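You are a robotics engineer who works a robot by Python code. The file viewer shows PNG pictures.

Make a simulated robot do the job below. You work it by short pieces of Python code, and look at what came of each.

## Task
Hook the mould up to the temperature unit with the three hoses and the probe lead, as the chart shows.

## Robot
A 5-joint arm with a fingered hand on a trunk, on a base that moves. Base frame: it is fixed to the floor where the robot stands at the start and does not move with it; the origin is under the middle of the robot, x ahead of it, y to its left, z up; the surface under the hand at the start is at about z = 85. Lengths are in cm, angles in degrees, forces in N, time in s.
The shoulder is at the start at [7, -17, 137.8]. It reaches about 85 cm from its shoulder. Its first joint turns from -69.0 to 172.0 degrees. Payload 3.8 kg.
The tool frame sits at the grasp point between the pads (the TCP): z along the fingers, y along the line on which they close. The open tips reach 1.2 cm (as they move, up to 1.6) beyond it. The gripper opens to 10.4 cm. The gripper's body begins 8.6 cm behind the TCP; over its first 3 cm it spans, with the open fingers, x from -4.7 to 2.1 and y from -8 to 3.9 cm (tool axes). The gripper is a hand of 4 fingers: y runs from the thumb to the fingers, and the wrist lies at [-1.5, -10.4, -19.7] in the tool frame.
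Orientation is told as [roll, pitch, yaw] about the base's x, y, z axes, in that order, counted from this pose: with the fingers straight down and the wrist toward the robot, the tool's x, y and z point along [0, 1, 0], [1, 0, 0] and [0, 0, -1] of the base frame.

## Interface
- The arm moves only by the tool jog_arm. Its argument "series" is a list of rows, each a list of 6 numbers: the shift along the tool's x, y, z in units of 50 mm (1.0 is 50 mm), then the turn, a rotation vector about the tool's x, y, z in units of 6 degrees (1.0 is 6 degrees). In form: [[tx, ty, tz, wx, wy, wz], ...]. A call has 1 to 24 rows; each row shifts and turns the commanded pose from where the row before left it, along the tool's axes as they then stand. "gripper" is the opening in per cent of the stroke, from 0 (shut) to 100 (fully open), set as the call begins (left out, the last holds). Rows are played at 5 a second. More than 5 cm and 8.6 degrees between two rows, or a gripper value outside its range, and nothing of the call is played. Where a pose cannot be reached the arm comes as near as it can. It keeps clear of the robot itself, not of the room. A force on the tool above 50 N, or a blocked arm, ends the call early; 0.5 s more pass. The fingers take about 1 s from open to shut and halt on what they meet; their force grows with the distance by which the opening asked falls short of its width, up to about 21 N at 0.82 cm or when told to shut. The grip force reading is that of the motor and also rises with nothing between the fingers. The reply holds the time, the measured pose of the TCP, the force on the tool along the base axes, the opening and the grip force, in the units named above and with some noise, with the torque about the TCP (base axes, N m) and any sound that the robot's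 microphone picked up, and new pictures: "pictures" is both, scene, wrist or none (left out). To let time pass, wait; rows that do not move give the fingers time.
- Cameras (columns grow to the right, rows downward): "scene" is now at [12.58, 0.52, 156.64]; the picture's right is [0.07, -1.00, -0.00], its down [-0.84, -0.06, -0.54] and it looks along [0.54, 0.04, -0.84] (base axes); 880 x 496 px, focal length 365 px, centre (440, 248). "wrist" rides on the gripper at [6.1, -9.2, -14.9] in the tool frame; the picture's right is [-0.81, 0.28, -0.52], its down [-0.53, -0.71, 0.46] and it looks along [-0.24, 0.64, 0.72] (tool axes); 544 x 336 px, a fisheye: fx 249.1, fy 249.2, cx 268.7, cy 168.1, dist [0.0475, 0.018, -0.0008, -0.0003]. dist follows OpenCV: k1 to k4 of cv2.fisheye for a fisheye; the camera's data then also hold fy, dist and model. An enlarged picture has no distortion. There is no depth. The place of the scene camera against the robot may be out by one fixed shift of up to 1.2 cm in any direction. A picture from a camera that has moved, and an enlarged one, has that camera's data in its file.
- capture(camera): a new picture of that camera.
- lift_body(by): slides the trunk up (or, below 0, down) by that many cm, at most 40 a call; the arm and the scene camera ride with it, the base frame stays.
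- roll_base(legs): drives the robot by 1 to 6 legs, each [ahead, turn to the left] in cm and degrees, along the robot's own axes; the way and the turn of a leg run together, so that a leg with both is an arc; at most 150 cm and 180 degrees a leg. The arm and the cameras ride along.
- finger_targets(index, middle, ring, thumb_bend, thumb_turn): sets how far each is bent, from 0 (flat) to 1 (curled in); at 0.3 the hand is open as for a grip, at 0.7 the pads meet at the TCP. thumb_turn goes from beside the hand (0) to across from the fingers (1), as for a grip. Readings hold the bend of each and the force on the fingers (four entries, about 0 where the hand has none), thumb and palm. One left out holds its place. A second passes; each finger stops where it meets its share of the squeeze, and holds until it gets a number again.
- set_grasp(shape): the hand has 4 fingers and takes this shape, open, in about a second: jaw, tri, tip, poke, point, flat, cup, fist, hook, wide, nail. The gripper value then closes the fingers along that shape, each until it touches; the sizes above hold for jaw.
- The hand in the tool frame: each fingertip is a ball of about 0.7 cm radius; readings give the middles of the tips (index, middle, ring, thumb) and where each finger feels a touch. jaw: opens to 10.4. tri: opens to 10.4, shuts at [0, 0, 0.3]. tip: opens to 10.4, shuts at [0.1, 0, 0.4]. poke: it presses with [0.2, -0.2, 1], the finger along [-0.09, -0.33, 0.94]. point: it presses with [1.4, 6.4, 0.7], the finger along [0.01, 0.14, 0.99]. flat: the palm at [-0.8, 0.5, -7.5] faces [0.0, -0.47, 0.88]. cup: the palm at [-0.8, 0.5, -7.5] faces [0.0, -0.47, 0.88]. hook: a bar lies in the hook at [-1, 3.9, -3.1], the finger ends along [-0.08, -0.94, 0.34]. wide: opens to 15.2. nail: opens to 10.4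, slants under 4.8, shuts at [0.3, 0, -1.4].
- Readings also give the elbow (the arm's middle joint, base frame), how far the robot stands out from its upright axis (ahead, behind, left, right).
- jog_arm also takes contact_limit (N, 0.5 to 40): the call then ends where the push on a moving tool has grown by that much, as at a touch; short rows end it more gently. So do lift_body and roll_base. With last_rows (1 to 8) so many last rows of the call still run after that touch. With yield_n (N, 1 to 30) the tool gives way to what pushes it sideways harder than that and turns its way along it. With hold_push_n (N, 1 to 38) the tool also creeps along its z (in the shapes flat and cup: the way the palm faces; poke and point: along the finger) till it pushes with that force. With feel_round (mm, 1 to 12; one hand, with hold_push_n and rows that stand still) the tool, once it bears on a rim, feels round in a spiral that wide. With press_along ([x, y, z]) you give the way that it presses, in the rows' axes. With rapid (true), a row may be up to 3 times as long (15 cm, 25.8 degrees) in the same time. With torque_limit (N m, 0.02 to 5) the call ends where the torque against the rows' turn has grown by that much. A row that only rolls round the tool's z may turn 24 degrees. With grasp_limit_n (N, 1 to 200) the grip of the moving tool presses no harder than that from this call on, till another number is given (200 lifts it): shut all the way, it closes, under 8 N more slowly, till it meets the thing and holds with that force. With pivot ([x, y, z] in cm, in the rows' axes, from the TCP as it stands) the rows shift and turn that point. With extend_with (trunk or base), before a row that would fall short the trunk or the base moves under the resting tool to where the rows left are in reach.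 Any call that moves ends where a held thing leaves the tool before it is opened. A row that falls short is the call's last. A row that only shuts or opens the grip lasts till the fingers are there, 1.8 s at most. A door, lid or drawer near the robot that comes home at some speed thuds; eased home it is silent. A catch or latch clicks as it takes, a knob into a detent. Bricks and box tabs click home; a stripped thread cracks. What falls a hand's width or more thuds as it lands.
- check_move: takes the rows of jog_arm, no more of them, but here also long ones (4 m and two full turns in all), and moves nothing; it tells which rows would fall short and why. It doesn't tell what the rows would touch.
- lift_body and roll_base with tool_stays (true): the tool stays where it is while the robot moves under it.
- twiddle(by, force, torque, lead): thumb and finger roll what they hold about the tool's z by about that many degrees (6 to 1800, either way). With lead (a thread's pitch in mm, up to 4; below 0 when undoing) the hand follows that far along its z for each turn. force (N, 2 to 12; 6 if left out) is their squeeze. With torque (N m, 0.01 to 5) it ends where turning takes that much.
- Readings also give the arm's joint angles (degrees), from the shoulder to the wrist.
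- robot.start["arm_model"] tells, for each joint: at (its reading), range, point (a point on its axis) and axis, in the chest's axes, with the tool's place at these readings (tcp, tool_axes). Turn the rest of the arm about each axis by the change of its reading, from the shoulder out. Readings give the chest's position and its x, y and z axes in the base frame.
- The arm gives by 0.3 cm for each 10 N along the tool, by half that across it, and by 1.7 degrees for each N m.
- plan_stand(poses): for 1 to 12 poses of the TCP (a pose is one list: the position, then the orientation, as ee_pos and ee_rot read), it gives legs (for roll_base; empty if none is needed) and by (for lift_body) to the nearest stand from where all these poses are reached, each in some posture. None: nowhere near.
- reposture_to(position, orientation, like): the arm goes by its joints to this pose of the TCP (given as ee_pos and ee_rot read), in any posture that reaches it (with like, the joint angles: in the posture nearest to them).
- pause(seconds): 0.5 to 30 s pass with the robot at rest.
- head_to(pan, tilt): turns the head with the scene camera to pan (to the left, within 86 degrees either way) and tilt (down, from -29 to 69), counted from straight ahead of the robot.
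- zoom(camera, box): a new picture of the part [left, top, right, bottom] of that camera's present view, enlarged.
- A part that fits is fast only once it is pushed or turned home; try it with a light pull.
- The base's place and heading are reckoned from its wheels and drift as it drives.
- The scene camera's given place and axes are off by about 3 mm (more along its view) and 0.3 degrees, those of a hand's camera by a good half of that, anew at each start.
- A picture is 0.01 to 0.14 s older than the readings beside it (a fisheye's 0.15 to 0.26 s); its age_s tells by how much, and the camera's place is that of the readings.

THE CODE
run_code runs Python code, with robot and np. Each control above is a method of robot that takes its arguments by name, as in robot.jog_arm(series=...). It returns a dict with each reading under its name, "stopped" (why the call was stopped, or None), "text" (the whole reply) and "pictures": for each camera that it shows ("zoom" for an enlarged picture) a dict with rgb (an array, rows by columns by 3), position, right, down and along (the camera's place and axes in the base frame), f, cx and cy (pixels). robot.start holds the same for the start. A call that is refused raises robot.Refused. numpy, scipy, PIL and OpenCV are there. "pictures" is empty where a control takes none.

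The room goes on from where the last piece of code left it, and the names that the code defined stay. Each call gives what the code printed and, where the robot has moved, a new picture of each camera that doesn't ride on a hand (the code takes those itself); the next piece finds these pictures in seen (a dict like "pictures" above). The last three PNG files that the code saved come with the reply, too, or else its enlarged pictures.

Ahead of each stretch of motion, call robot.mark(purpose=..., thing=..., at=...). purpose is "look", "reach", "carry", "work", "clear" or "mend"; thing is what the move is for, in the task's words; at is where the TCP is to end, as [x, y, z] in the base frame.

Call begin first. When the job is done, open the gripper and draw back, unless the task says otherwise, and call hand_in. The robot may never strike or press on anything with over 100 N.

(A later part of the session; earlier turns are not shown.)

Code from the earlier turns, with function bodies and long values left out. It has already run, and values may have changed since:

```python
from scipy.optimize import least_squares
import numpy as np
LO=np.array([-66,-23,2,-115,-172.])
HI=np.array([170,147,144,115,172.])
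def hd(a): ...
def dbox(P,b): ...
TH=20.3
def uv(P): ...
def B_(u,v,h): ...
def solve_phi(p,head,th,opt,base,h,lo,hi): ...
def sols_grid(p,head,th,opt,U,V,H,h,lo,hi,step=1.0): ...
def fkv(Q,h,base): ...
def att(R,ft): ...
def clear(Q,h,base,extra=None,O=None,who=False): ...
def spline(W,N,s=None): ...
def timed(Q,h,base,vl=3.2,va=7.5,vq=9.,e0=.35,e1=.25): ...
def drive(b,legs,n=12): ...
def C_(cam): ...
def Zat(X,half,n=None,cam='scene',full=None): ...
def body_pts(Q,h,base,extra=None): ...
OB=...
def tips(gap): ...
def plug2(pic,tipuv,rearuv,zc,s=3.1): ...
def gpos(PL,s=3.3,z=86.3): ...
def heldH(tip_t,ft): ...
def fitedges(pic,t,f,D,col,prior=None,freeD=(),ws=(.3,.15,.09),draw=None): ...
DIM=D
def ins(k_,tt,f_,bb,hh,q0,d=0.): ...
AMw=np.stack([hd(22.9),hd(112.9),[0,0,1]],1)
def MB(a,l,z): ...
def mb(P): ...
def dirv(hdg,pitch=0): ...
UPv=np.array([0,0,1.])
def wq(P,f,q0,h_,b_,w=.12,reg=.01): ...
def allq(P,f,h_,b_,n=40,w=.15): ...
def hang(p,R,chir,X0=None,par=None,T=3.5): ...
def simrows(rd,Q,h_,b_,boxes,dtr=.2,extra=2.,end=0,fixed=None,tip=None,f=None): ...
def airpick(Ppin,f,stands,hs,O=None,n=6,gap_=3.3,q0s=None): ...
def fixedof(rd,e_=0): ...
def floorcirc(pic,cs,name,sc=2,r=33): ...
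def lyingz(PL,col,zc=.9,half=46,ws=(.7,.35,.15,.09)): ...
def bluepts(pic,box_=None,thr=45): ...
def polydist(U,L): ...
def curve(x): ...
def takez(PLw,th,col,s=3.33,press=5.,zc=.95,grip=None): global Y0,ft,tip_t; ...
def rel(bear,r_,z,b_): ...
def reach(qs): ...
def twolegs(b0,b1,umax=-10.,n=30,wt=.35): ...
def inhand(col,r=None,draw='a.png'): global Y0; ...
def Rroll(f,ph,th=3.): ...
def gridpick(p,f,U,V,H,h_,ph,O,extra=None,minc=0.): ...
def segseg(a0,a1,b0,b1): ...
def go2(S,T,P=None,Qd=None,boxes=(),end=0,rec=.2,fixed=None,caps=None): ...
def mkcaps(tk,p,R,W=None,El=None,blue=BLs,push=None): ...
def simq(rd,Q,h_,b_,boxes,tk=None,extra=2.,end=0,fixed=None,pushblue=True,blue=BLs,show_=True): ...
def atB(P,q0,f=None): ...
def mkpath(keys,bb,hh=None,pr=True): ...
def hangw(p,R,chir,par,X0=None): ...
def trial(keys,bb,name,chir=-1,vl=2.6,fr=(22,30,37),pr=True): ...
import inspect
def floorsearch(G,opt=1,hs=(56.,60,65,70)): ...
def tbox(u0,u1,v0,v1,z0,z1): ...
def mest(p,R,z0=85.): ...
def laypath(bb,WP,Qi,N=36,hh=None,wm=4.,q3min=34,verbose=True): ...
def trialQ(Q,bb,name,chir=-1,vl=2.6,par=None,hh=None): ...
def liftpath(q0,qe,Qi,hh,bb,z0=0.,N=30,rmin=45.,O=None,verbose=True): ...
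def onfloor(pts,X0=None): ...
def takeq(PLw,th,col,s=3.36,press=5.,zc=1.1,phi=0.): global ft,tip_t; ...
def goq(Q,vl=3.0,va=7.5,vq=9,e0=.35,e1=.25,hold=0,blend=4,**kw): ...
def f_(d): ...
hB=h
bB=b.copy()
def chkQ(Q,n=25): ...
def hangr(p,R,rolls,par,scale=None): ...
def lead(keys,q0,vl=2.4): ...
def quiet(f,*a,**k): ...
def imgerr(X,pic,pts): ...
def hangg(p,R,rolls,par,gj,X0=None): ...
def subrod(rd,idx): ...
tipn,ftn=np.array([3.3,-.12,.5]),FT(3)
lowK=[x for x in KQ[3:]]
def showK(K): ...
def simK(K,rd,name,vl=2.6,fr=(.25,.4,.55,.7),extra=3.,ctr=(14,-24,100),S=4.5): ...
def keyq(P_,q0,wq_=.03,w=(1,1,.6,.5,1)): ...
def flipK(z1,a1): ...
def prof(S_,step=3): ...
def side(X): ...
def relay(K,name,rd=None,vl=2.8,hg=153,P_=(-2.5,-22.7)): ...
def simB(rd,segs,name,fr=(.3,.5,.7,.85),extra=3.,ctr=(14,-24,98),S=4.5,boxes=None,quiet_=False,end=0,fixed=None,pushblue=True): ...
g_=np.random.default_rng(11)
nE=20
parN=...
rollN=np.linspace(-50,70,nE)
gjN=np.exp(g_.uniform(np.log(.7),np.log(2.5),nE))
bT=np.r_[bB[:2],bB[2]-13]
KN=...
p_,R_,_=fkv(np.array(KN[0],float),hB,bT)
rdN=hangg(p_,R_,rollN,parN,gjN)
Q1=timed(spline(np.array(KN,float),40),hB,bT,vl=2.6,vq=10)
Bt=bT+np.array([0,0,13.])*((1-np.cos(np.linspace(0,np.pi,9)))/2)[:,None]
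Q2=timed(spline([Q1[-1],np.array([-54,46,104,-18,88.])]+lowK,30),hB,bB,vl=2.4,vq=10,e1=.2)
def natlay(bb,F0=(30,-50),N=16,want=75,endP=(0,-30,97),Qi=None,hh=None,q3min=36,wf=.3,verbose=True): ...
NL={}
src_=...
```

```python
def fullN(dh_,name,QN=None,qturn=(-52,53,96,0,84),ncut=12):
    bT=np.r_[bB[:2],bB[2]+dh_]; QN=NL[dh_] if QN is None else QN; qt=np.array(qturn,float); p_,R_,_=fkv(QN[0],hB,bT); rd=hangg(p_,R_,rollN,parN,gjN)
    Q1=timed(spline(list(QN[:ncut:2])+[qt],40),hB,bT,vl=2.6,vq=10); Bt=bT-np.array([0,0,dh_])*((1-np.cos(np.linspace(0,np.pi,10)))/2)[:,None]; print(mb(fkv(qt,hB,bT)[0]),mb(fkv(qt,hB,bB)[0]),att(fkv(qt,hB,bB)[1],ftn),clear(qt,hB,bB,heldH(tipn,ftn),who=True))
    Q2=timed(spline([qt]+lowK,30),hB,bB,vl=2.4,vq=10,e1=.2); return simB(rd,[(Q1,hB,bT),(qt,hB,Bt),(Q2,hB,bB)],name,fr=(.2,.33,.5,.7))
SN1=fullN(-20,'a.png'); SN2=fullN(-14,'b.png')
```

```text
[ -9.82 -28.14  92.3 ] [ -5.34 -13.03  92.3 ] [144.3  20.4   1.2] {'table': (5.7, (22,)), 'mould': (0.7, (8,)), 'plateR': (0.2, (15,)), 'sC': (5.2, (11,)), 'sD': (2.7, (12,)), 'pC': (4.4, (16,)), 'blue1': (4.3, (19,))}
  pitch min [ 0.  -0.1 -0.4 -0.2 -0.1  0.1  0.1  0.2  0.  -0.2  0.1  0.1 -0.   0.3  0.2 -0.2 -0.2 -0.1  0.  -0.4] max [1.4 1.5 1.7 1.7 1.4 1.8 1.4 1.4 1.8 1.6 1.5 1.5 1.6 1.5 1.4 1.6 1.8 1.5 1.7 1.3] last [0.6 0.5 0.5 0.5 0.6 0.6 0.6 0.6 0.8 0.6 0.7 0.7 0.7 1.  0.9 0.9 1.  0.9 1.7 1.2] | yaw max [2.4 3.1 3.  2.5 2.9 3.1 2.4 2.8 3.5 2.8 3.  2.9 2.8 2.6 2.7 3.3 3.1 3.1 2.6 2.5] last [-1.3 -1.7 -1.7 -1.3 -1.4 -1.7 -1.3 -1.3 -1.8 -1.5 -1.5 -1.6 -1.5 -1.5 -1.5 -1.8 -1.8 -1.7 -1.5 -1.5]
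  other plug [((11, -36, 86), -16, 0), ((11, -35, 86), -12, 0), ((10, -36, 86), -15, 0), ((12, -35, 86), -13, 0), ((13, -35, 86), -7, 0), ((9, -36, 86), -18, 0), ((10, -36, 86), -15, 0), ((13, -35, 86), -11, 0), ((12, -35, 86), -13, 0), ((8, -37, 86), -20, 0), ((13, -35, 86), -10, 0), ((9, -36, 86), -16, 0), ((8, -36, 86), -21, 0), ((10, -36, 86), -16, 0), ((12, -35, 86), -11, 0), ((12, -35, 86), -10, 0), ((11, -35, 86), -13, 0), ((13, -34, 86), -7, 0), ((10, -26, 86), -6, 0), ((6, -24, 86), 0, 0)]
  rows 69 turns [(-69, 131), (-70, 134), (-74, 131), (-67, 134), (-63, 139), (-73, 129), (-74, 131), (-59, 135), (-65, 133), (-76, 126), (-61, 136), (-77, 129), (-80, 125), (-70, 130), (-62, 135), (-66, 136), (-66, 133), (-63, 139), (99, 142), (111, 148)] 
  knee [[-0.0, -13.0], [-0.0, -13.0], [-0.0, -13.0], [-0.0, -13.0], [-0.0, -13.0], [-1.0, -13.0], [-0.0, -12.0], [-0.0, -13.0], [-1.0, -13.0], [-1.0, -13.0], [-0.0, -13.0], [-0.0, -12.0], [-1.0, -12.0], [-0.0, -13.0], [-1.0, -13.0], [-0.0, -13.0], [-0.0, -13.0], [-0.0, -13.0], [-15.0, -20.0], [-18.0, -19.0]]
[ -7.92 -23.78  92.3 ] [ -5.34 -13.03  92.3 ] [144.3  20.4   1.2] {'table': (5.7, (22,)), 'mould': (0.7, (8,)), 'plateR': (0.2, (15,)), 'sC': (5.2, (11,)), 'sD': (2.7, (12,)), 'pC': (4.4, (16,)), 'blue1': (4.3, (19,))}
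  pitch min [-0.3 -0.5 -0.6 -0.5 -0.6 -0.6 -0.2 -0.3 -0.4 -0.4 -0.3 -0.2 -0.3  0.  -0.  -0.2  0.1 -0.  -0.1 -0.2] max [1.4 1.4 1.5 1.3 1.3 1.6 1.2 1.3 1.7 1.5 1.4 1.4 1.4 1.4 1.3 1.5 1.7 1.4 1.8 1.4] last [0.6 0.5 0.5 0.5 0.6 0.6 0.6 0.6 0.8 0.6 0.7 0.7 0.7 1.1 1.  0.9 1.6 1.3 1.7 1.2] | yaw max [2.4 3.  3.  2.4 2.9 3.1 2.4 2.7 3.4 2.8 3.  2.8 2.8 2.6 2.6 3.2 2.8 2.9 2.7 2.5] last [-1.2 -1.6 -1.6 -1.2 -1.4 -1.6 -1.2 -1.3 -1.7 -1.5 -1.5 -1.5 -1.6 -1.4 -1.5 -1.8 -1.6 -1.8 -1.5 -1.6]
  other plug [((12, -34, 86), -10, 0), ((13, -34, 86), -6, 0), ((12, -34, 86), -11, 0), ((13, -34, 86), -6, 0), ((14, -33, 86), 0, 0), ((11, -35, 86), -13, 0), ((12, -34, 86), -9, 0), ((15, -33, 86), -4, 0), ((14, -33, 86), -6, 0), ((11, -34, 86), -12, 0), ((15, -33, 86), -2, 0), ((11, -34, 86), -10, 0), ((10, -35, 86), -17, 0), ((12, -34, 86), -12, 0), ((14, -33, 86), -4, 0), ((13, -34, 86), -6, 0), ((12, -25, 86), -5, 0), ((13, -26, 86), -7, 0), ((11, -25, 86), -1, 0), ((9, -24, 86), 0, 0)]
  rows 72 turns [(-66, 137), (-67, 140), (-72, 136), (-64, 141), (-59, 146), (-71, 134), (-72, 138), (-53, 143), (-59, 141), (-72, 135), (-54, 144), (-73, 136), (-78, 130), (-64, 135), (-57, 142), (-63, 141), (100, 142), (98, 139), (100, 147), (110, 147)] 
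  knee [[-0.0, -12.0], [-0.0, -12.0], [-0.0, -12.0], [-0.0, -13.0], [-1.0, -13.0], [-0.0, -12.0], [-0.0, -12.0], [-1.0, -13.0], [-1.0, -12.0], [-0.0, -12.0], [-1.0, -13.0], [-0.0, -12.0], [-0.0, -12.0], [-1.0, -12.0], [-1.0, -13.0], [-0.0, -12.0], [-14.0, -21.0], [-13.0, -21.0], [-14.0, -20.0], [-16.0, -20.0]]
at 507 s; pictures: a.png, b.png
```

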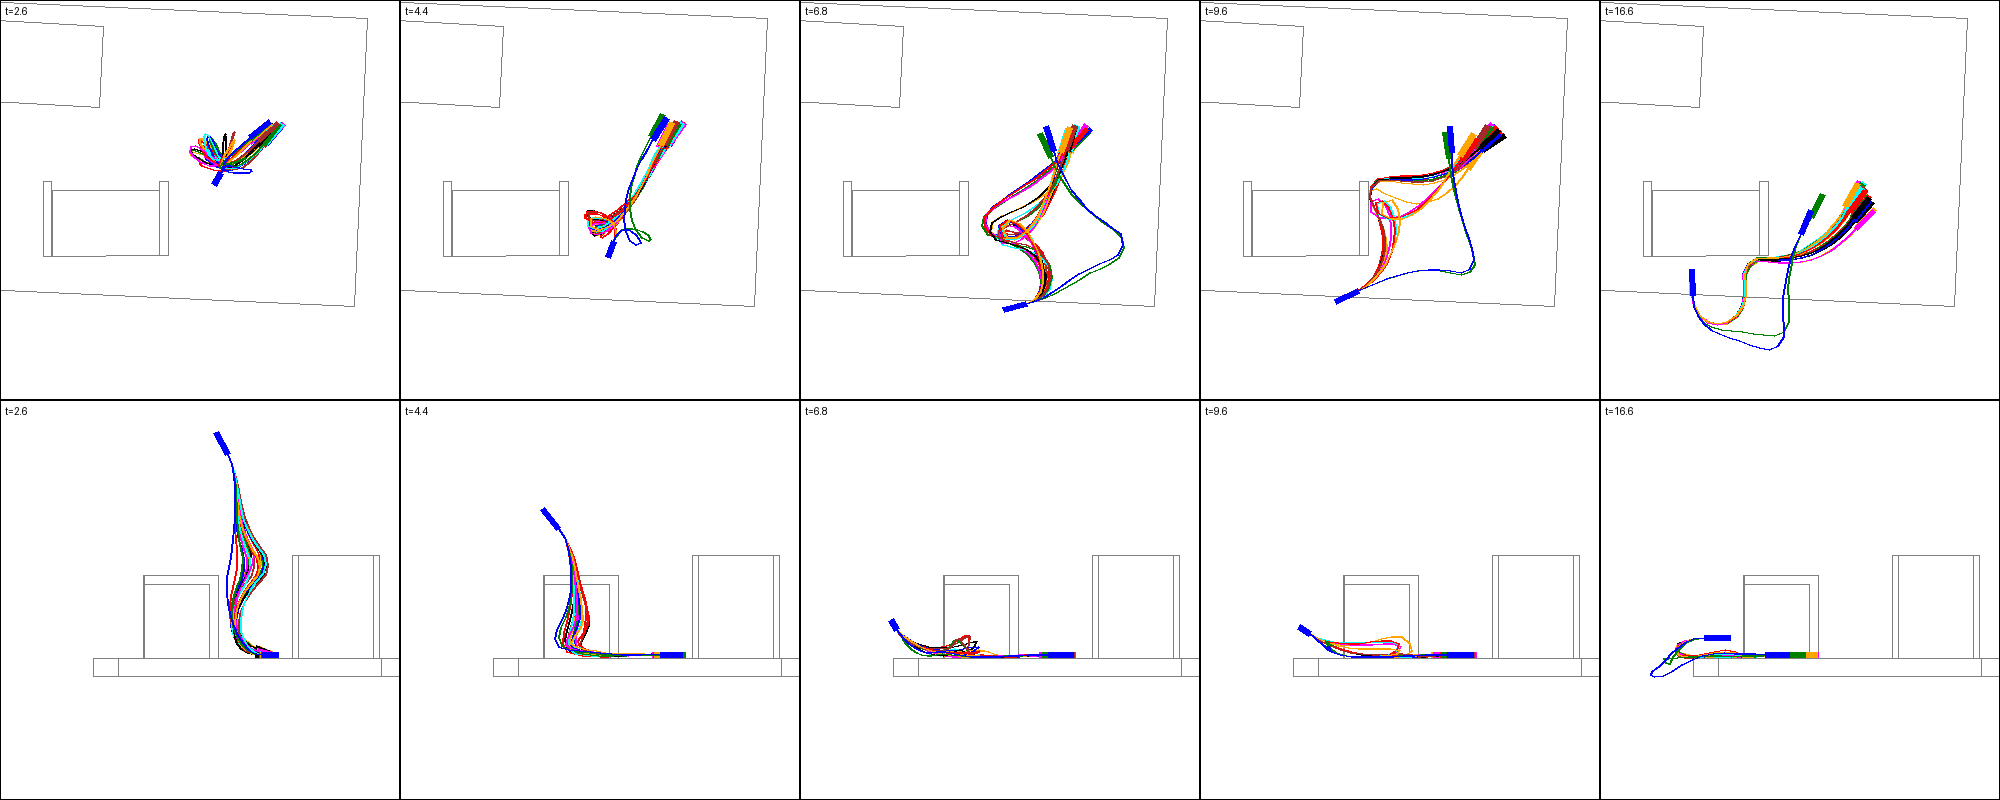

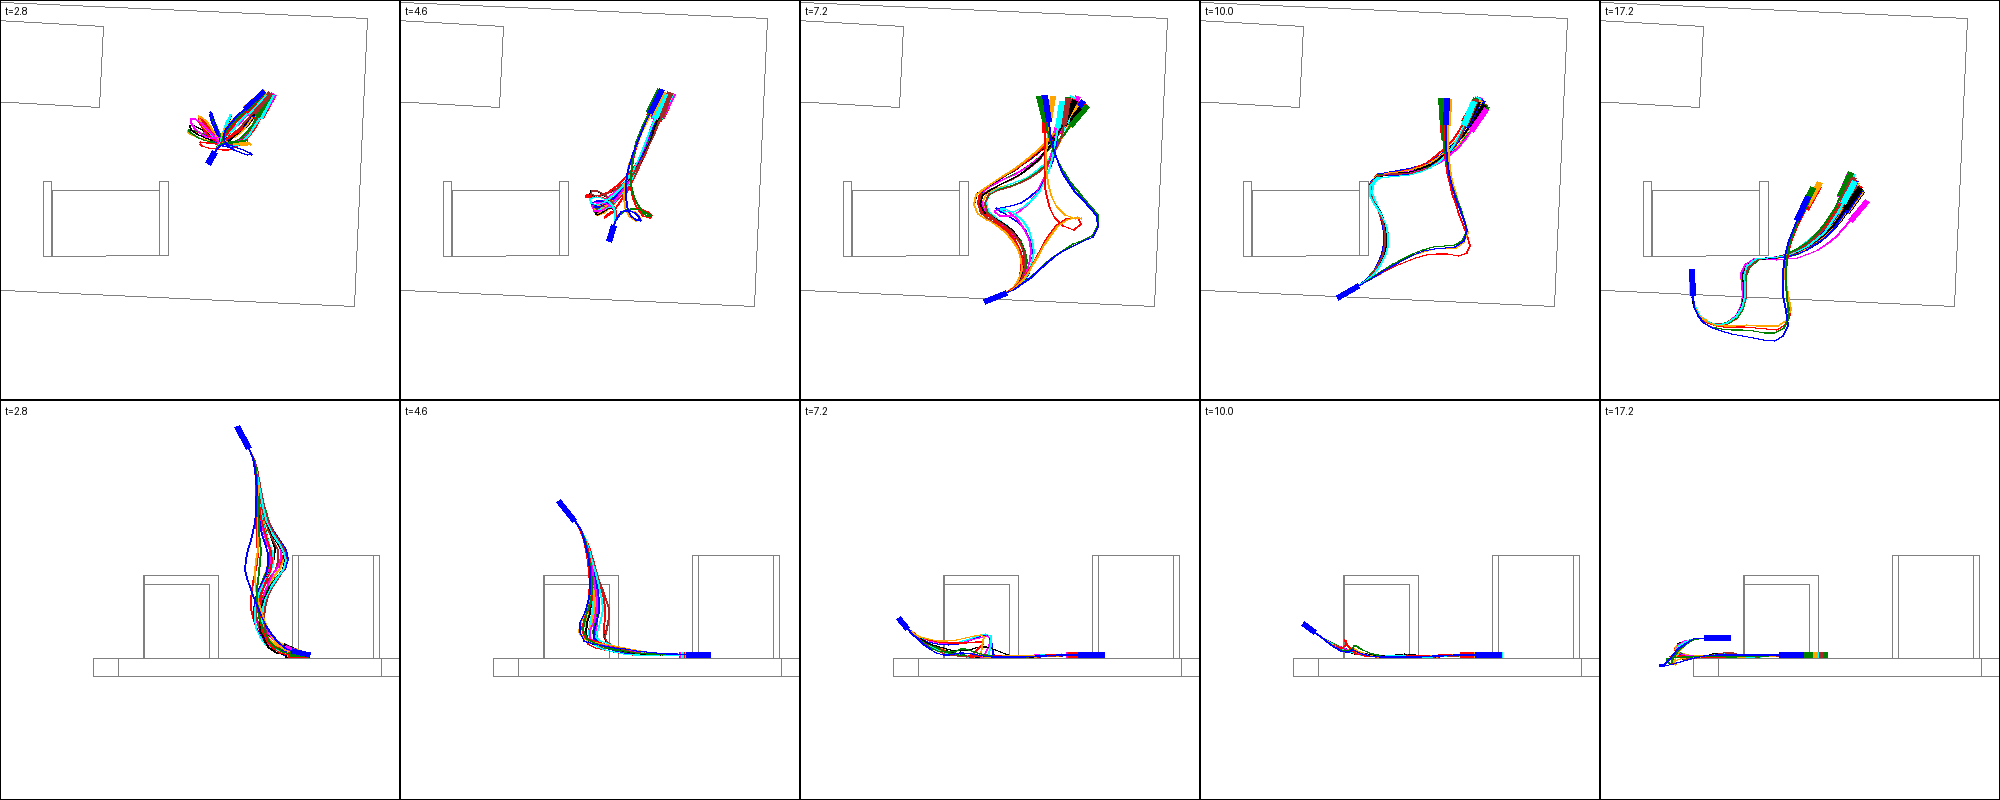

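```python
s=C_('scene'); zP=Zat(MB(39,-31.5,85.9),14,'a.png','scene',s); t_,f_,_=fitedges(zP,MB(42.2,-31.1,85.9),hd(32),DIM,'red',ws=(.7,.35,.15,.09),prior=lambda t,f:[(t[2]-85.9)/.04,f[2]/.006],draw='a.png'); RP2=(t_,np.degrees(np.arctan2(f_[1],f_[0]))); print(RP2,mb(t_))
pg=gpos(RP2,3.36,86.25); U,V,H,Hh=np.meshgrid(np.arange(-22,-3,2.),np.arange(-62,-5,3.),np.arange(0,100,3.),np.array([120.,126,132,138,143,147.4]),indexing='ij')
PH,MG,AC=sols_grid(pg,RP2[1],3,1,U,V,H,Hh,-2.5,1.5); ok=(MG>6)&(AC>2); print(ok.sum()); L=[]
Ox={k:v for k,v in OB.items() if k not in('table','apron')}
for i in zip(*np.nonzero(ok)):
    for s_ in solve_phi(pg,RP2[1],3,1,B_(U[i],V[i],H[i]),Hh[i],-2.5,1.5):
        if s_['q'][2]>42: L.append((U[i],V[i],H[i],Hh[i],s_['phi'],s_['slope'],*s_['q'],clear(s_['q'],Hh[i],B_(U[i],V[i],H[i]),tips(3),O=Ox)))
L=np.array(L); L=L[L[:,-1]>2.5]; print(len(L)); print(L[np.lexsort((L[:,1],L[:,0]))][::max(1,len(L)//60)].round(1))
```

```text
edges {'sil': 33, 'band': 51, 'tip': 0} med res 0.005 cm sd depth 0.284
(array([ 80.8 , -21.88,  84.92]), np.float64(33.00213181174985)) [ 42.67 -31.3   84.92]
288
197
[[ -16.   -44.    57.   120.     0.5    1.3   40.5   51.7   42.1  -96.6   95.8    5.7]
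 [ -16.   -35.    51.   120.    -0.8    1.2   39.2   52.3   42.6  -92.8   91.     3.5]
 [ -14.   -50.    60.   120.    -0.7    1.5   37.3   50.1   49.3 -103.7  100.8    7.2]
 [ -14.   -44.    57.   126.    -1.9    1.5   33.3   48.4   42.9  -93.1  101.6    6. ]
 [ -14.   -38.    51.   120.    -2.4    1.4   34.3   50.4   53.2 -100.3   94.9    4.9]
 [ -14.   -32.    45.   120.     0.3    1.2   37.8   49.    50.4  -96.1   89.5    3.8]
 [ -12.   -56.    63.   120.    -0.2    1.5   36.9   48.3   52.9 -108.8  104.9    8.5]
 [ -12.   -53.    60.   120.    -0.2    1.5   35.9   47.7   55.4 -108.8  103.4    8.3]
 [ -12.   -50.    57.   126.     1.4    1.5   34.4   44.2   48.7  -99.   104.4    8.2]
 [ -12.   -47.    57.   126.    -2.     1.5   30.5   46.2   50.9  -99.3  104.6    7. ]
 [ -12.   -41.    51.   120.    -2.4    1.4   31.8   48.4   60.9 -106.3   97.7    6.4]
 [ -12.   -38.    48.   126.     0.2    1.4   31.6   44.8   52.2  -95.4   98.     6. ]
 [ -12.   -32.    42.   120.     0.8    1.3   35.6   46.5   58.1 -100.5   90.     4.7]
 [ -12.   -29.    42.   126.    -0.     1.3   32.6   45.7   49.   -89.3   92.1    3.8]
 [ -10.   -56.    63.   126.    -1.7    1.5   31.    44.8   52.3 -104.6  110.1    8.6]
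 [ -10.   -53.    63.   132.    -2.3    1.6   28.4   43.5   43.1  -93.7  112.2    8. ]
 [ -10.   -50.    60.   132.    -2.1    1.5   27.3   43.1   45.8  -93.7  110.7    7.8]
 [ -10.   -44.    51.   126.    -0.2    1.5   28.7   43.1   59.5 -102.4  103.     7.6]
 [ -10.   -41.    51.   132.    -0.5    1.5   26.4   42.1   49.6  -90.9  104.9    7.2]
 [ -10.   -38.    48.   132.     0.4    1.4   27.    41.8   49.4  -89.2  102.4    6.9]
 [ -10.   -35.    45.   132.     1.3    1.4   28.2   41.4   48.4  -87.2   99.7    6.5]
 [ -10.   -32.    42.   126.    -0.5    1.4   28.3   44.    58.8  -96.1   95.5    5.2]
 [ -10.   -29.    39.   126.     0.7    1.3   30.3   43.4   56.7  -93.5   92.4    4.5]
 [ -10.   -26.    42.   132.    -2.1    1.4   26.2   44.8   44.9  -80.8   96.2    3.9]
 [  -8.   -59.    66.   132.    -1.3    1.6   29.1   41.6   45.3  -97.8  115.8    9.3]
 [  -8.   -53.    57.   126.     0.3    1.5   28.5   41.5   62.1 -108.4  109.1    9.4]
 [  -8.   -50.    57.   132.    -0.7    1.5   25.    40.5   54.1  -98.1  111.4    8.7]
 [  -8.   -44.    51.   126.    -2.2    1.5   24.2   43.1   66.6 -106.8  105.3    7.8]
 [  -8.   -41.    48.   126.    -1.6    1.5   24.3   42.7   67.1 -105.3  103.1    7.5]
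 [  -8.   -41.    54.   138.    -2.     1.5   21.4   40.7   43.4  -83.3  110.6    7.5]
 [  -8.   -38.    51.   138.    -1.2    1.5   21.8   40.5   43.6  -81.6  108.2    7.3]
 [  -8.   -35.    48.   138.    -0.3    1.4   22.7   40.3   42.8  -79.6  105.5    7.1]
 [  -8.   -32.    42.   132.    -0.1    1.4   23.6   41.1   56.   -89.8   99.8    6. ]
 [  -8.   -29.    39.   132.     1.1    1.4   25.4   40.7   54.   -87.2   96.7    5.5]
 [  -8.   -23.    33.   126.     0.8    1.3   29.4   42.5   59.4  -92.1   88.6    3. ]
 [  -6.   -62.    66.   132.     0.2    1.5   28.8   39.2   49.8 -101.4  117.9   10.4]
 [  -6.   -56.    63.   138.     0.5    1.5   25.7   37.6   42.4  -89.8  118.    10. ]
 [  -6.   -50.    54.   132.     1.2    1.5   23.4   37.8   61.1 -101.5  111.6    9.6]
 [  -6.   -50.    60.   138.    -2.3    1.5   20.4   38.9   47.8  -90.6  116.9    8.8]
 [  -6.   -47.    57.   138.    -1.9    1.5   19.5   38.7   49.9  -90.   115.1    8.6]
 [  -6.   -41.    45.   126.     0.6    1.5   23.7   40.    72.7 -108.2  102.8    8.4]
 [  -6.   -38.    42.   126.     1.3    1.5   24.1   39.7   72.5 -106.5  100.4    8. ]
 [  -6.   -35.    42.   126.    -1.9    1.5   21.3   42.2   73.1 -105.4  100.4    6.9]
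 [  -6.   -35.    48.   138.    -2.5    1.5   16.6   40.2   52.1  -84.7  108.7    7. ]
 [  -6.   -32.    45.   138.    -1.5    1.5   17.7   40.1   51.   -82.4  105.9    6.7]
 [  -6.   -29.    42.   138.    -0.5    1.4   19.3   39.9   49.1  -79.7  102.8    6.5]
 [  -6.   -26.    36.   132.     0.     1.4   21.8   40.5   59.8  -88.7   96.3    5. ]
 [  -6.   -23.    33.   132.     1.2    1.4   24.4   40.    56.6  -85.6   92.7    4.4]
 [  -6.   -20.    33.   132.    -1.     1.4   23.1   42.1   55.   -83.    92.4    3.3]
 [  -4.   -62.    69.   138.    -1.4    1.6   25.4   37.5   42.   -93.4  122.9   10.4]
 [  -4.   -56.    60.   132.    -0.9    1.5   21.6   37.8   63.3 -106.4  117.1   10.3]
 [  -4.   -53.    60.   138.    -0.9    1.5   19.5   36.6   53.4  -94.8  118.9    9.9]
 [  -4.   -47.    51.   132.     0.4    1.5   19.    37.3   68.9 -104.3  111.6    9.5]
 [  -4.   -44.    48.   132.     1.     1.5   18.7   37.1   69.8 -103.1  109.4    9.2]
 [  -4.   -44.    57.   143.    -2.1    1.5   15.7   37.2   44.6  -81.8  117.9    8.8]
 [  -4.   -41.    51.   138.    -2.1    1.5   14.2   38.2   59.3  -91.8  113.5    8.2]
 [  -4.   -38.    48.   138.    -1.5    1.5   14.3   38.1   59.5  -90.   111.1    7.9]
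 [  -4.   -35.    42.   132.    -0.8    1.5   16.5   39.2   70.3  -98.8  104.7    7.5]
 [  -4.   -32.    36.   126.     1.1    1.5   21.8   39.2   77.  -105.7   97.     7.3]
 [  -4.   -32.    45.   143.     0.8    1.4   17.    37.2   44.   -74.2  107.9    8.1]
 [  -4.   -29.    36.   132.     0.8    1.5   18.8   38.7   67.8  -94.2   98.9    6.4]
 [  -4.   -29.    45.   143.    -1.2    1.4   15.4   38.8   42.7  -72.2  107.8    7.4]
 [  -4.   -26.    39.   138.    -1.4    1.4   15.5   39.8   55.2  -81.1  102.6    6. ]
 [  -4.   -23.    33.   132.    -0.8    1.4   18.8   40.5   64.6  -89.4   95.6    4.5]
 [  -4.   -20.    30.   132.     0.4    1.4   21.6   40.    61.2  -86.2   91.9    3.8]
 [  -4.   -17.    30.   132.    -1.8    1.4   20.4   42.1   59.2  -83.4   91.7    2.7]]
at 507 s; pictures: a.png
```

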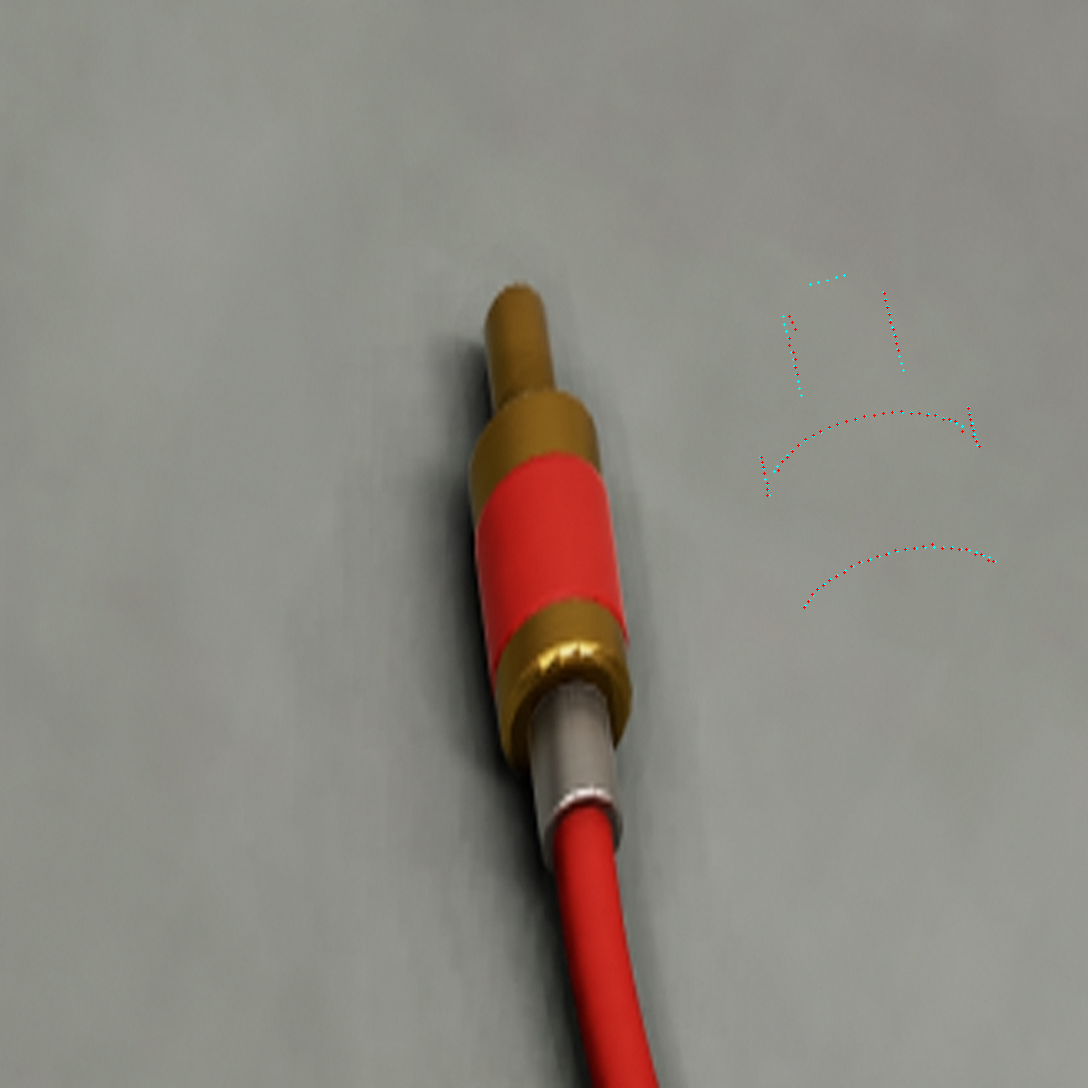

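```python
RP2=plug2(zP,(418,136),(469,381),85.9); print(RP2,mb(RP2[0])); pg=gpos(RP2,3.36,86.25)
for st in ((-11,-27,38),(-10,-24,35),(-9,-22,33),(-9,-28,38),(-12,-24,36),(-13,-27,39)):
    bb=B_(*st); print(st,[(h_,round(float(s_['phi']),1),s_['q'].round(0).tolist(),round(float(clear(s_['q'],h_,bb,tips(3),O=Ox)),1)) for h_ in np.arange(118,140,2.) for s_ in solve_phi(pg,RP2[1],3,1,bb,h_,-2,1)])
    out=[]
    for s_ in np.arange(-28,-11,2.):
        for t_ in np.arange(16,40,2.):
            b2=drive(bb,[(s_,t_)],1)[-1]; qq,ph,er=ins('B',tipn,ftn,b2,hB,[6,21,76,-99,133],d=-1.5)
            if er<.1 and 11<ph<15.5 and qq[3]>-108 and qq[2]>60: out.append((s_,t_,np.r_[uv(b2),b2[2]-TH].round(0).tolist(),qq.round(0).tolist(),ph))
    for o_ in out[::max(1,len(out)//3)]: print('    ',o_)
```

```text
(array([ 79.85, -21.99,  85.9 ]), np.float64(30.89647413933003), np.float64(5.860720853959967)) [ 41.76 -31.03  85.9 ]
(-11, -27, 38) [(np.float64(118.0), -0.5, [34.0, 47.0, 64.0, -104.0, 89.0], 2.3), (np.float64(120.0), -0.3, [33.0, 46.0, 62.0, -102.0, 90.0], 2.6), (np.float64(122.0), 0.1, [33.0, 45.0, 60.0, -99.0, 91.0], 3.2), (np.float64(124.0), 0.7, [32.0, 44.0, 57.0, -96.0, 92.0], 3.4)]
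     (np.float64(-28.0), np.float64(32.0), [-27.0, -49.0, 70.0], [19.0, 14.0, 64.0, -103.0, 152.0], np.float64(13.3))
     (np.float64(-26.0), np.float64(32.0), [-26.0, -48.0, 70.0], [15.0, 14.0, 69.0, -106.0, 152.0], np.float64(12.5))
     (np.float64(-24.0), np.float64(32.0), [-25.0, -46.0, 70.0], [12.0, 14.0, 74.0, -108.0, 153.0], np.float64(11.8))
(-10, -24, 35) [(np.float64(118.0), -0.5, [34.0, 47.0, 66.0, -104.0, 87.0], 1.0), (np.float64(120.0), -0.3, [33.0, 46.0, 64.0, -101.0, 88.0], 1.4), (np.float64(122.0), 0.2, [32.0, 45.0, 61.0, -98.0, 89.0], 2.0), (np.float64(124.0), 0.8, [32.0, 44.0, 58.0, -95.0, 90.0], 2.6)]
     (np.float64(-28.0), np.float64(32.0), [-27.0, -45.0, 67.0], [14.0, 14.0, 71.0, -105.0, 150.0], np.float64(13.9))
     (np.float64(-28.0), np.float64(34.0), [-27.0, -46.0, 69.0], [14.0, 15.0, 70.0, -106.0, 151.0], np.float64(11.4))
     (np.float64(-26.0), np.float64(32.0), [-26.0, -44.0, 67.0], [11.0, 14.0, 76.0, -107.0, 151.0], np.float64(13.3))
     (np.float64(-24.0), np.float64(30.0), [-25.0, -42.0, 65.0], [7.0, 13.0, 81.0, -106.0, 150.0], np.float64(15.4))
     (np.float64(-22.0), np.float64(30.0), [-24.0, -41.0, 65.0], [4.0, 13.0, 85.0, -107.0, 151.0], np.float64(15.1))
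(-9, -22, 33) [(np.float64(118.0), -1.0, [33.0, 47.0, 68.0, -104.0, 86.0], 0.3), (np.float64(120.0), -0.7, [32.0, 46.0, 66.0, -101.0, 87.0], 0.6), (np.float64(122.0), -0.2, [31.0, 45.0, 63.0, -98.0, 88.0], 1.3), (np.float64(124.0), 0.3, [31.0, 44.0, 61.0, -95.0, 89.0], 2.1)]
     (np.float64(-28.0), np.float64(32.0), [-27.0, -43.0, 65.0], [11.0, 14.0, 76.0, -105.0, 149.0], np.float64(14.4))
     (np.float64(-28.0), np.float64(34.0), [-27.0, -43.0, 67.0], [11.0, 15.0, 75.0, -107.0, 150.0], np.float64(12.0))
     (np.float64(-26.0), np.float64(32.0), [-26.0, -41.0, 65.0], [7.0, 14.0, 81.0, -107.0, 150.0], np.float64(14.0))
(-9, -28, 38) [(np.float64(122.0), -1.8, [28.0, 45.0, 68.0, -104.0, 94.0], 4.1), (np.float64(124.0), -1.2, [27.0, 44.0, 66.0, -101.0, 95.0], 4.2), (np.float64(126.0), -0.5, [27.0, 43.0, 63.0, -98.0, 95.0], 4.2), (np.float64(128.0), 0.3, [27.0, 42.0, 59.0, -94.0, 96.0], 4.4)]
     (np.float64(-28.0), np.float64(34.0), [-25.0, -51.0, 72.0], [18.0, 13.0, 67.0, -105.0, 154.0], np.float64(13.1))
     (np.float64(-26.0), np.float64(32.0), [-24.0, -49.0, 70.0], [14.0, 12.0, 73.0, -105.0, 154.0], np.float64(15.2))
     (np.float64(-26.0), np.float64(34.0), [-24.0, -49.0, 72.0], [14.0, 13.0, 71.0, -107.0, 155.0], np.float64(12.4))
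     (np.float64(-24.0), np.float64(32.0), [-23.0, -47.0, 70.0], [10.0, 12.0, 77.0, -107.0, 155.0], np.float64(14.8))
(-12, -24, 36) []
     (np.float64(-28.0), np.float64(30.0), [-29.0, -46.0, 66.0], [17.0, 15.0, 67.0, -103.0, 148.0], np.float64(14.1))
     (np.float64(-26.0), np.float64(30.0), [-28.0, -44.0, 66.0], [14.0, 15.0, 72.0, -105.0, 149.0], np.float64(13.3))
     (np.float64(-24.0), np.float64(30.0), [-27.0, -42.0, 66.0], [10.0, 15.0, 76.0, -107.0, 149.0], np.float64(12.7))
     (np.float64(-20.0), np.float64(28.0), [-25.0, -39.0, 64.0], [4.0, 14.0, 85.0, -108.0, 150.0], np.float64(14.3))
(-13, -27, 39) []
     (np.float64(-26.0), np.float64(28.0), [-28.0, -48.0, 67.0], [18.0, 14.0, 66.0, -102.0, 149.0], np.float64(15.2))
     (np.float64(-24.0), np.float64(28.0), [-27.0, -46.0, 67.0], [15.0, 14.0, 71.0, -104.0, 150.0], np.float64(14.5))
     (np.float64(-22.0), np.float64(28.0), [-26.0, -44.0, 67.0], [11.0, 14.0, 76.0, -106.0, 151.0], np.float64(13.8))
     (np.float64(-20.0), np.float64(28.0), [-25.0, -43.0, 67.0], [8.0, 14.0, 80.0, -108.0, 151.0], np.float64(13.3))
at 507 s; pictures: none, as the robot has not moved
```

```python
bP=B_(-10,-27,37.5); arc=(-23.,31.); bB2=drive(bP,[arc],1)[-1]; print(uv(bB2),bB2[2]-TH,ins('B',tipn,ftn,bB2,hB,[6,21,76,-99,133],d=-1.5))
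QN=natlay2(bP,F0=(37,-50),endP=(8,-30,98),want=85,Qi=[[8,88,55,60,160],[-10,78,65,70,145],[-32,68,72,65,115],[-48,58,82,40,90]])
def leadQ(q0,bb,keys):
    KQ=[np.array(q0,float)]
    for P_,f_,w_ in keys: KQ.append(wq(MB(*P_),f_,KQ[-1],hB,bb,w=w_,reg=.004))
    return KQ+[ins('B',tipn,ftn,bb,hB,KQ[-1],d=-1.5)[0]]
for x in drive(bP,[arc],6): p,R,_=fkv(QN[-1],hB,x); print(mb(p).round(1),att(R,ftn),clear(QN[-1],hB,x,heldH(tipn,ftn),who=True))
```

```text
[-23.67 -45.15] 68.5 (array([   8.84,   12.73,   79.22, -107.33,  153.12]), np.float64(14.4), np.float64(7.1814691669561595e-06))
cost 27.2
   [  7.  88.  36.  55. 166.] [ 44. -38. 151.] [166.5  74.5 -72. ] dist 0 margin -0 My 0.4
   [  1.  84.  44.  83. 152.] [ 33. -28. 144.] [-172.3   63.8  -57.9] dist 15 margin 68 My 1.0
   [-10.  82.  51. 102. 139.] [ 23. -26. 137.] [-151.2   59.1  -53.2] dist 24 margin 82 My 1.0
   [-26.  82.  59. 109. 122.] [ 15. -27. 130.] [-137.9   57.8  -53. ] dist 31 margin 88 My 0.9
   [-42.  81.  67. 104. 105.] [  9. -27. 123.] [-138.9   56.6  -49.5] dist 37 margin 86 My 0.9
   [-55.  81.  73.  91.  91.] [  5. -27. 116.] [-152.9   52.5  -36.5] dist 41 margin 82 My 1.1
   [-60.  80.  78.  73.  81.] [  4. -27. 109.] [-169.9   43.   -21.8] dist 42 margin 78 My 1.3
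   [-61.  75.  82.  49.  81.] [  6. -28. 102.] [167.8  33.   -7.7] dist 40 margin 65 My 1.1
   [-60.  71.  84.  36.  83.] [  7. -29.  98.] [155.1  27.5  -1.4] dist 39 margin 55 My 0.9
[  6.6 -29.1  98.3] [155.1  27.5  -1.4] {}
[  5.4 -27.7  98.3] [160.3  27.5  -1.4] {}
[  4.1 -26.3  98.3] [165.4  27.5  -1.4] {'plateR': (5.5, (11,))}
[  2.8 -25.1  98.3] [170.6  27.5  -1.4] {'plateR': (4.1, (11,))}
[  1.3 -24.   98.3] [175.8  27.5  -1.4] {'mould': (4.7, (11,)), 'plateR': (2.8, (11,))}
[ -0.3 -23.   98.3] [-179.1   27.5   -1.4] {'mould': (3.6, (11,)), 'plateR': (1.6, (11,))}
[ -2.  -22.2  98.3] [-173.9   27.5   -1.4] {'mould': (3.1, (12,)), 'plateR': (1.1, (12,))}
at 507 s; pictures: none, as the robot has not moved
```

```python
QN=natlay2(bP,F0=(40,-46),endP=(4,-33,95),want=85,Qi=QN[::3])
keysB=[((-8,-17,91.5),dirv(138,10),.08),((-12.3,-10,91.5),dirv(116,6),.08),((-14,-3.5,91.5),dirv(92,5),.1),((-12.4,1.8,91.2),dirv(66,3),.12),((-8.2,3.6,90.4),dirv(36,1),.15),((-5.8,1.8,89.9),dirv(25),.15)]
KB=leadQ(QN[-1],bB2,keysB)
for x in KB: p,R,k=fkv(x,hB,bB2); print(x.round(0),mb(p).round(1),att(R,ftn),clear(x,hB,bB2,heldH(tipn,ftn),who=True))
p_,R_,_=fkv(QN[0],hB,bP); rollW=np.linspace(-50,90,nE); rdN=hangg(p_,R_,rollW,parN,gjN)
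Q1=timed(spline(list(QN[:-1:2])+[QN[-1]],40),hB,bP,vl=2.6,vq=10); Ba=drive(bP,[arc],40)[np.round(40*(1-np.cos(np.linspace(0,np.pi,16)))/2).astype(int)]; Q2=timed(spline(KB,30),hB,bB2,vl=2.4,vq=10,e1=.2)
SN3=simB(rdN,[(Q1,hB,bP),(Q1[-1],hB,Ba),(Q2,hB,bB2)],'a.png',fr=(.17,.3,.45,.68))
```

```text
cost 25.2
   [  8.  88.  36.  52. 166.] [ 45. -39. 151.] [166.9  75.6 -75.3] dist 0 margin -0 My 0.3
   [  1.  84.  43.  82. 151.] [ 34. -29. 144.] [-173.7   63.6  -57.8] dist 15 margin 68 My 1.1
   [-11.  82.  51. 102. 137.] [ 23. -26. 136.] [-152.1   58.2  -52.6] dist 26 margin 82 My 1.0
   [-28.  81.  59. 108. 120.] [ 15. -27. 129.] [-139.3   57.3  -52.2] dist 33 margin 87 My 0.9
   [-45.  81.  68. 102. 103.] [  8. -27. 121.] [-142.8   56.3  -46.9] dist 38 margin 85 My 0.9
   [-56.  80.  74.  87.  88.] [  5. -27. 114.] [-157.5   50.3  -33.4] dist 42 margin 81 My 1.2
   [-61.  77.  79.  68.  76.] [  4. -27. 107.] [-172.7   38.3  -21.7] dist 43 margin 76 My 1.3
   [-61.  68.  82.  45.  74.] [  4. -29.  99.] [165.2  28.5  -9.4] dist 42 margin 60 My 1.0
   [-60.  63.  83.  33.  75.] [  4. -31.  95.] [151.9  23.6  -2.9] dist 42 margin 48 My 0.7
[-60.  63.  83.  33.  75.] [ -3.4 -25.4  95.2] [-177.1   23.6   -2.9] {'plateR': (4.8, (12,))}
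[-48.  41. 111. -37.  82.] [ -8.  -17.   91.5] [138.2  10.3   7.3] {'table': (4.9, (17,)), 'mould': (4.3, (12,)), 'plateR': (3.9, (8,)), 'sD': (4.6, (11,))}
[-31.  22. 116. -70.  79.] [-12.3 -10.   91.5] [116.    6.2  15.8] {'table': (6.0, (17,)), 'pC': (3.8, (11,)), 'blue1': (2.2, (11,)), 'blue2': (5.8, (7,))}
[-18.  13. 111. -86.  94.] [-14.   -3.5  91.5] [92.   5.  25.1] {'pC': (4.3, (11,)), 'blue1': (-0.9, (7,)), 'blue2': (2.4, (7,))}
[ -7.   9. 102. -93. 116.] [-12.4   1.8  91.2] [66.   3.  29.3] {'table': (5.5, (11,)), 'pC': (5.0, (11,)), 'blue1': (-1.7, (14,)), 'blue2': (0.6, (14,))}
[  4.  10.  89. -99. 143.] [-8.2  3.6 90.4] [36.   1.  25.8] {'table': (3.8, (16,)), 'sA': (5.0, (19,)), 'sB': (5.5, (11,)), 'pC': (3.9, (11,)), 'blue1': (-0.9, (14,)), 'blue2': (-0.3, (14,))}
[   9.   11.   81. -105.  152.] [-5.8  1.8 89.9] [25.   0.  18.3] {'table': (3.3, (17,)), 'mould': (4.0, (19,)), 'plateL': (4.0, (5,)), 'sA': (3.7, (19,)), 'sB': (2.7, (19,)), 'sC': (4.5, (11,)), 'sMP': (3.9, (9,)), 'pC': (1.6, (11,)), 'blue1': (-1.9, (14,)), 'blue2': (-1.7, (4,)), 'blue3': (4.0, (5,))}
[   9.   13.   79. -107.  153.] [-4.8 -0.2 89.8] [22.9  0.  14.4] {'table': (3.2, (17,)), 'mould': (3.1, (19,)), 'plateL': (3.9, (5,)), 'sA': (5.0, (19,)), 'sB': (1.5, (19,)), 'sC': (3.2, (11,)), 'sMP': (2.9, (9,)), 'pC': (-0.1, (11,)), 'blue1': (-2.4, (12,)), 'blue2': (-2.8, (4,)), 'blue3': (2.6, (5,))}
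  pitch min [-0.2 -1.2 -1.5 -0.1 -1.  -0.2 -0.2 -0.2 -1.  -0.1 -0.3 -0.   0.  -0.3 -0.1 -0.3  0.1 -2.2 -0.2 -0.8] max [1.3 1.4 1.4 1.2 1.2 1.5 1.2 1.2 1.5 1.3 1.2 1.3 1.4 2.3 1.8 1.4 1.7 1.4 1.7 1.3] last [0.5 0.5 0.5 0.5 0.6 0.6 0.6 0.6 0.9 0.6 0.7 0.8 0.8 1.9 1.6 1.1 1.6 1.2 1.6 1.2] | yaw max [2.4 3.  2.9 2.4 2.9 3.  2.4 2.9 3.4 2.8 3.2 2.7 2.7 2.6 2.7 3.2 2.8 3.1 2.7 2.5] last [-1.1 -1.5 -1.5 -1.1 -1.4 -1.5 -1.2 -1.3 -1.7 -1.4 -1.5 -1.5 -1.5 -1.5 -1.7 -1.8 -1.6 -2.  -1.6 -1.5]
  other plug [((14, -33, 86), -3, 0), ((15, -32, 86), 4, 0), ((13, -33, 86), -4, 0), ((15, -32, 86), 2, 0), ((17, -30, 86), 10, 0), ((13, -33, 86), -7, 0), ((14, -32, 86), -1, 0), ((17, -30, 86), 7, 0), ((15, -32, 86), 0, 0), ((13, -33, 86), -4, 0), ((17, -30, 86), 8, 0), ((14, -32, 86), -1, 0), ((12, -33, 86), -8, 0), ((13, -30, 86), -14, 0), ((15, -28, 86), -9, 0), ((16, -31, 86), 5, 0), ((13, -22, 86), 0, 0), ((13, -27, 86), -6, 0), ((11, -23, 86), 3, 0), ((10, -22, 86), 3, 0)]
  rows 78 turns [(-63, 145), (-61, 151), (-70, 143), (-59, 151), (-52, 157), (-68, 141), (-67, 146), (-46, 154), (-54, 148), (-68, 142), (-47, 156), (-65, 146), (-73, 139), (77, 133), (79, 136), (-46, 153), (102, 148), (94, 138), (104, 152), (112, 151)] 
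  knee [[-1.0, -12.0], [-1.0, -12.0], [-0.0, -12.0], [-1.0, -12.0], [-1.0, -13.0], [-1.0, -12.0], [-1.0, -12.0], [-1.0, -13.0], [-1.0, -12.0], [-1.0, -12.0], [-1.0, -13.0], [-1.0, -12.0], [-0.0, -11.0], [-11.0, -20.0], [-10.0, -21.0], [-1.0, -13.0], [-12.0, -21.0], [-12.0, -22.0], [-14.0, -20.0], [-16.0, -20.0]]
at 507 s; pictures: a.png
```

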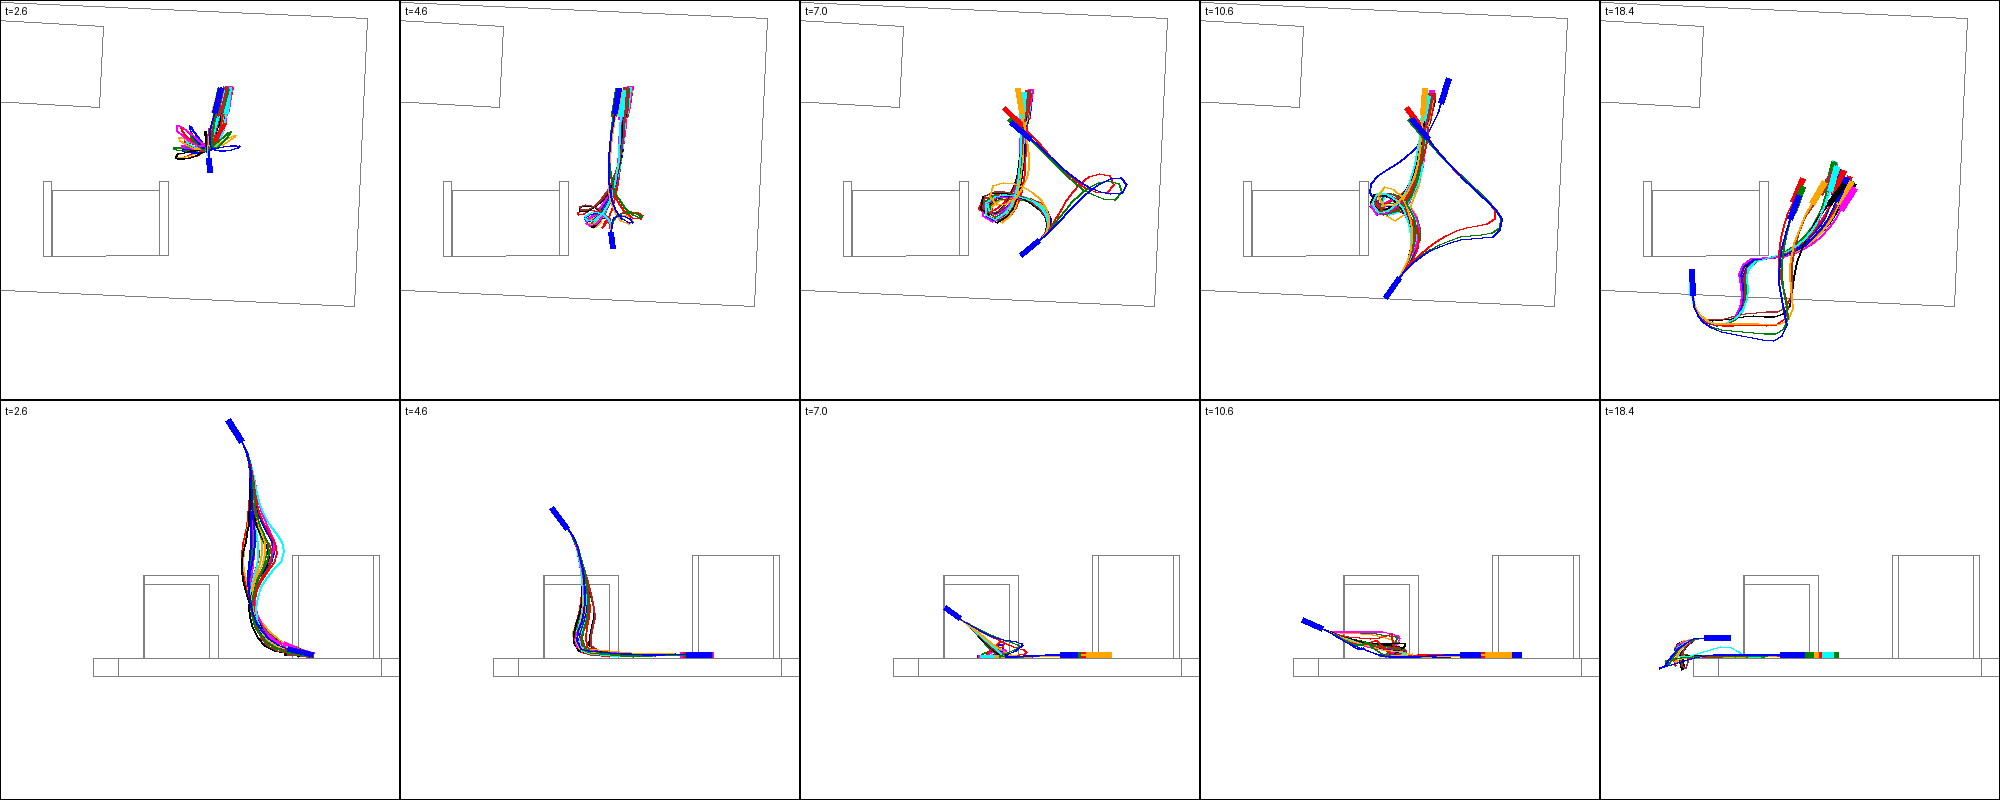

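```python
src_=inspect.getsource(natlay).replace("4*np.maximum(np.abs(my)-1.,0),","4*np.maximum(np.abs(my)-1.,0),3*np.maximum(np.abs(mz)-1.7,0),.2*np.maximum(np.interp(zs_,[95,110,150],[25,45,62])-np.degrees(np.arcsin((R@ftn)[:,2])),0),").replace('def natlay','def natlay3').replace(".4*np.maximum(.7*(151-zs_)-ds,0)",".5*np.maximum(np.minimum(1.1*(151-zs_),40)-ds,0)").replace("act=(zs_<147)&(zs_>102)","act=(zs_<150.5)*np.where(zs_>138,2.5,1)").replace("np.maximum(m[:,1]+27,0)","np.maximum(m[:,1]+28,0)"); exec(src_)
for st,arc_ in (((-10,-27,37.5),(-23.,31.)),((-10,-28,33),(-23.,36.))):
    bb=B_(*st); print(st); QN_=natlay3(bb,F0=(40,-44),endP=(4,-31,117),want=85,N=12,wf=.2,Qi=[[8,88,45,65,160],[-10,82,52,95,140],[-32,80,62,105,115],[-50,80,72,92,95]]); NL[st]=QN_
    b2=drive(bb,[arc_],1)[-1]; print(mb(fkv(QN_[-1],hB,b2)[0]),att(fkv(QN_[-1],hB,b2)[1],ftn),uv(b2),b2[2]-TH,ins('B',tipn,ftn,b2,hB,[6,21,76,-99,133],d=-1.5))
```

```text
(-10, -27, 37.5)
cost 15.4
   [  8.  88.  36.  79. 164.] [ 36. -34. 152.] [-172.1   70.   -69.8] dist 0 margin 0 My 0.5
   [  3.  84.  44.  85. 153.] [ 33. -28. 145.] [-165.7   63.6  -62.4] dist 7 margin 84 My 0.9
   [ -6.  82.  49.  98. 140.] [ 25. -26. 139.] [-154.8   56.9  -55.4] dist 13 margin 81 My 1.2
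   [-21.  83.  55. 109. 126.] [ 18. -27. 132.] [-143.6   56.7  -49.7] dist 20 margin 82 My 1.0
   [-38.  84.  64. 110. 109.] [ 10. -28. 126.] [-133.4   56.5  -51.5] dist 27 margin 85 My 0.9
   [-54.  83.  72. 105.  89.] [  4. -28. 120.] [-132.2   51.1  -52.3] dist 33 margin 83 My 1.0
   [-61.  82.  74. 101.  78.] [  1. -29. 117.] [-135.7   47.4  -49.4] dist 36 margin 81 My 1.1
[ -7.14 -24.96 117.29] [-104.7   47.4  -49.4] [-23.67 -45.15] 68.5 (array([   8.84,   12.73,   79.22, -107.33,  153.12]), np.float64(14.4), np.float64(7.1814691669561595e-06))
(-10, -28, 33)
cost 3.2
   [ 10.  86.  36.  67. 159.] [ 38. -42. 151.] [176.5  67.  -75.2] dist 0 margin -0 My 0.4
   [  4.  83.  46.  70. 152.] [ 36. -35. 145.] [177.8  64.2 -63.7] dist 8 margin 85 My 0.9
   [ -3.  81.  53.  77. 144.] [ 31. -30. 139.] [-175.9   61.2  -55. ] dist 14 margin 85 My 1.0
   [-14.  81.  59.  88. 134.] [ 23. -28. 132.] [-166.3   58.7  -48.7] dist 20 margin 85 My 1.0
   [-28.  80.  65.  95. 119.] [ 15. -28. 126.] [-154.3   56.1  -47.9] dist 27 margin 86 My 1.0
   [-43.  79.  72.  96.  99.] [  7. -29. 120.] [-147.4   51.3  -49.1] dist 34 margin 84 My 1.0
   [-51.  79.  74.  95.  88.] [  3. -30. 117.] [-147.4   48.   -48.3] dist 37 margin 82 My 1.1
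[ -6.04 -20.37 117.22] [-111.4   48.   -48.3] [-24.24 -45.58] 69.0 (array([  10.25,   13.24,   77.  , -107.41,  153.02]), np.float64(13.5), np.float64(6.567095275513478e-06))
at 507 s; pictures: none, as the robot has not moved
```

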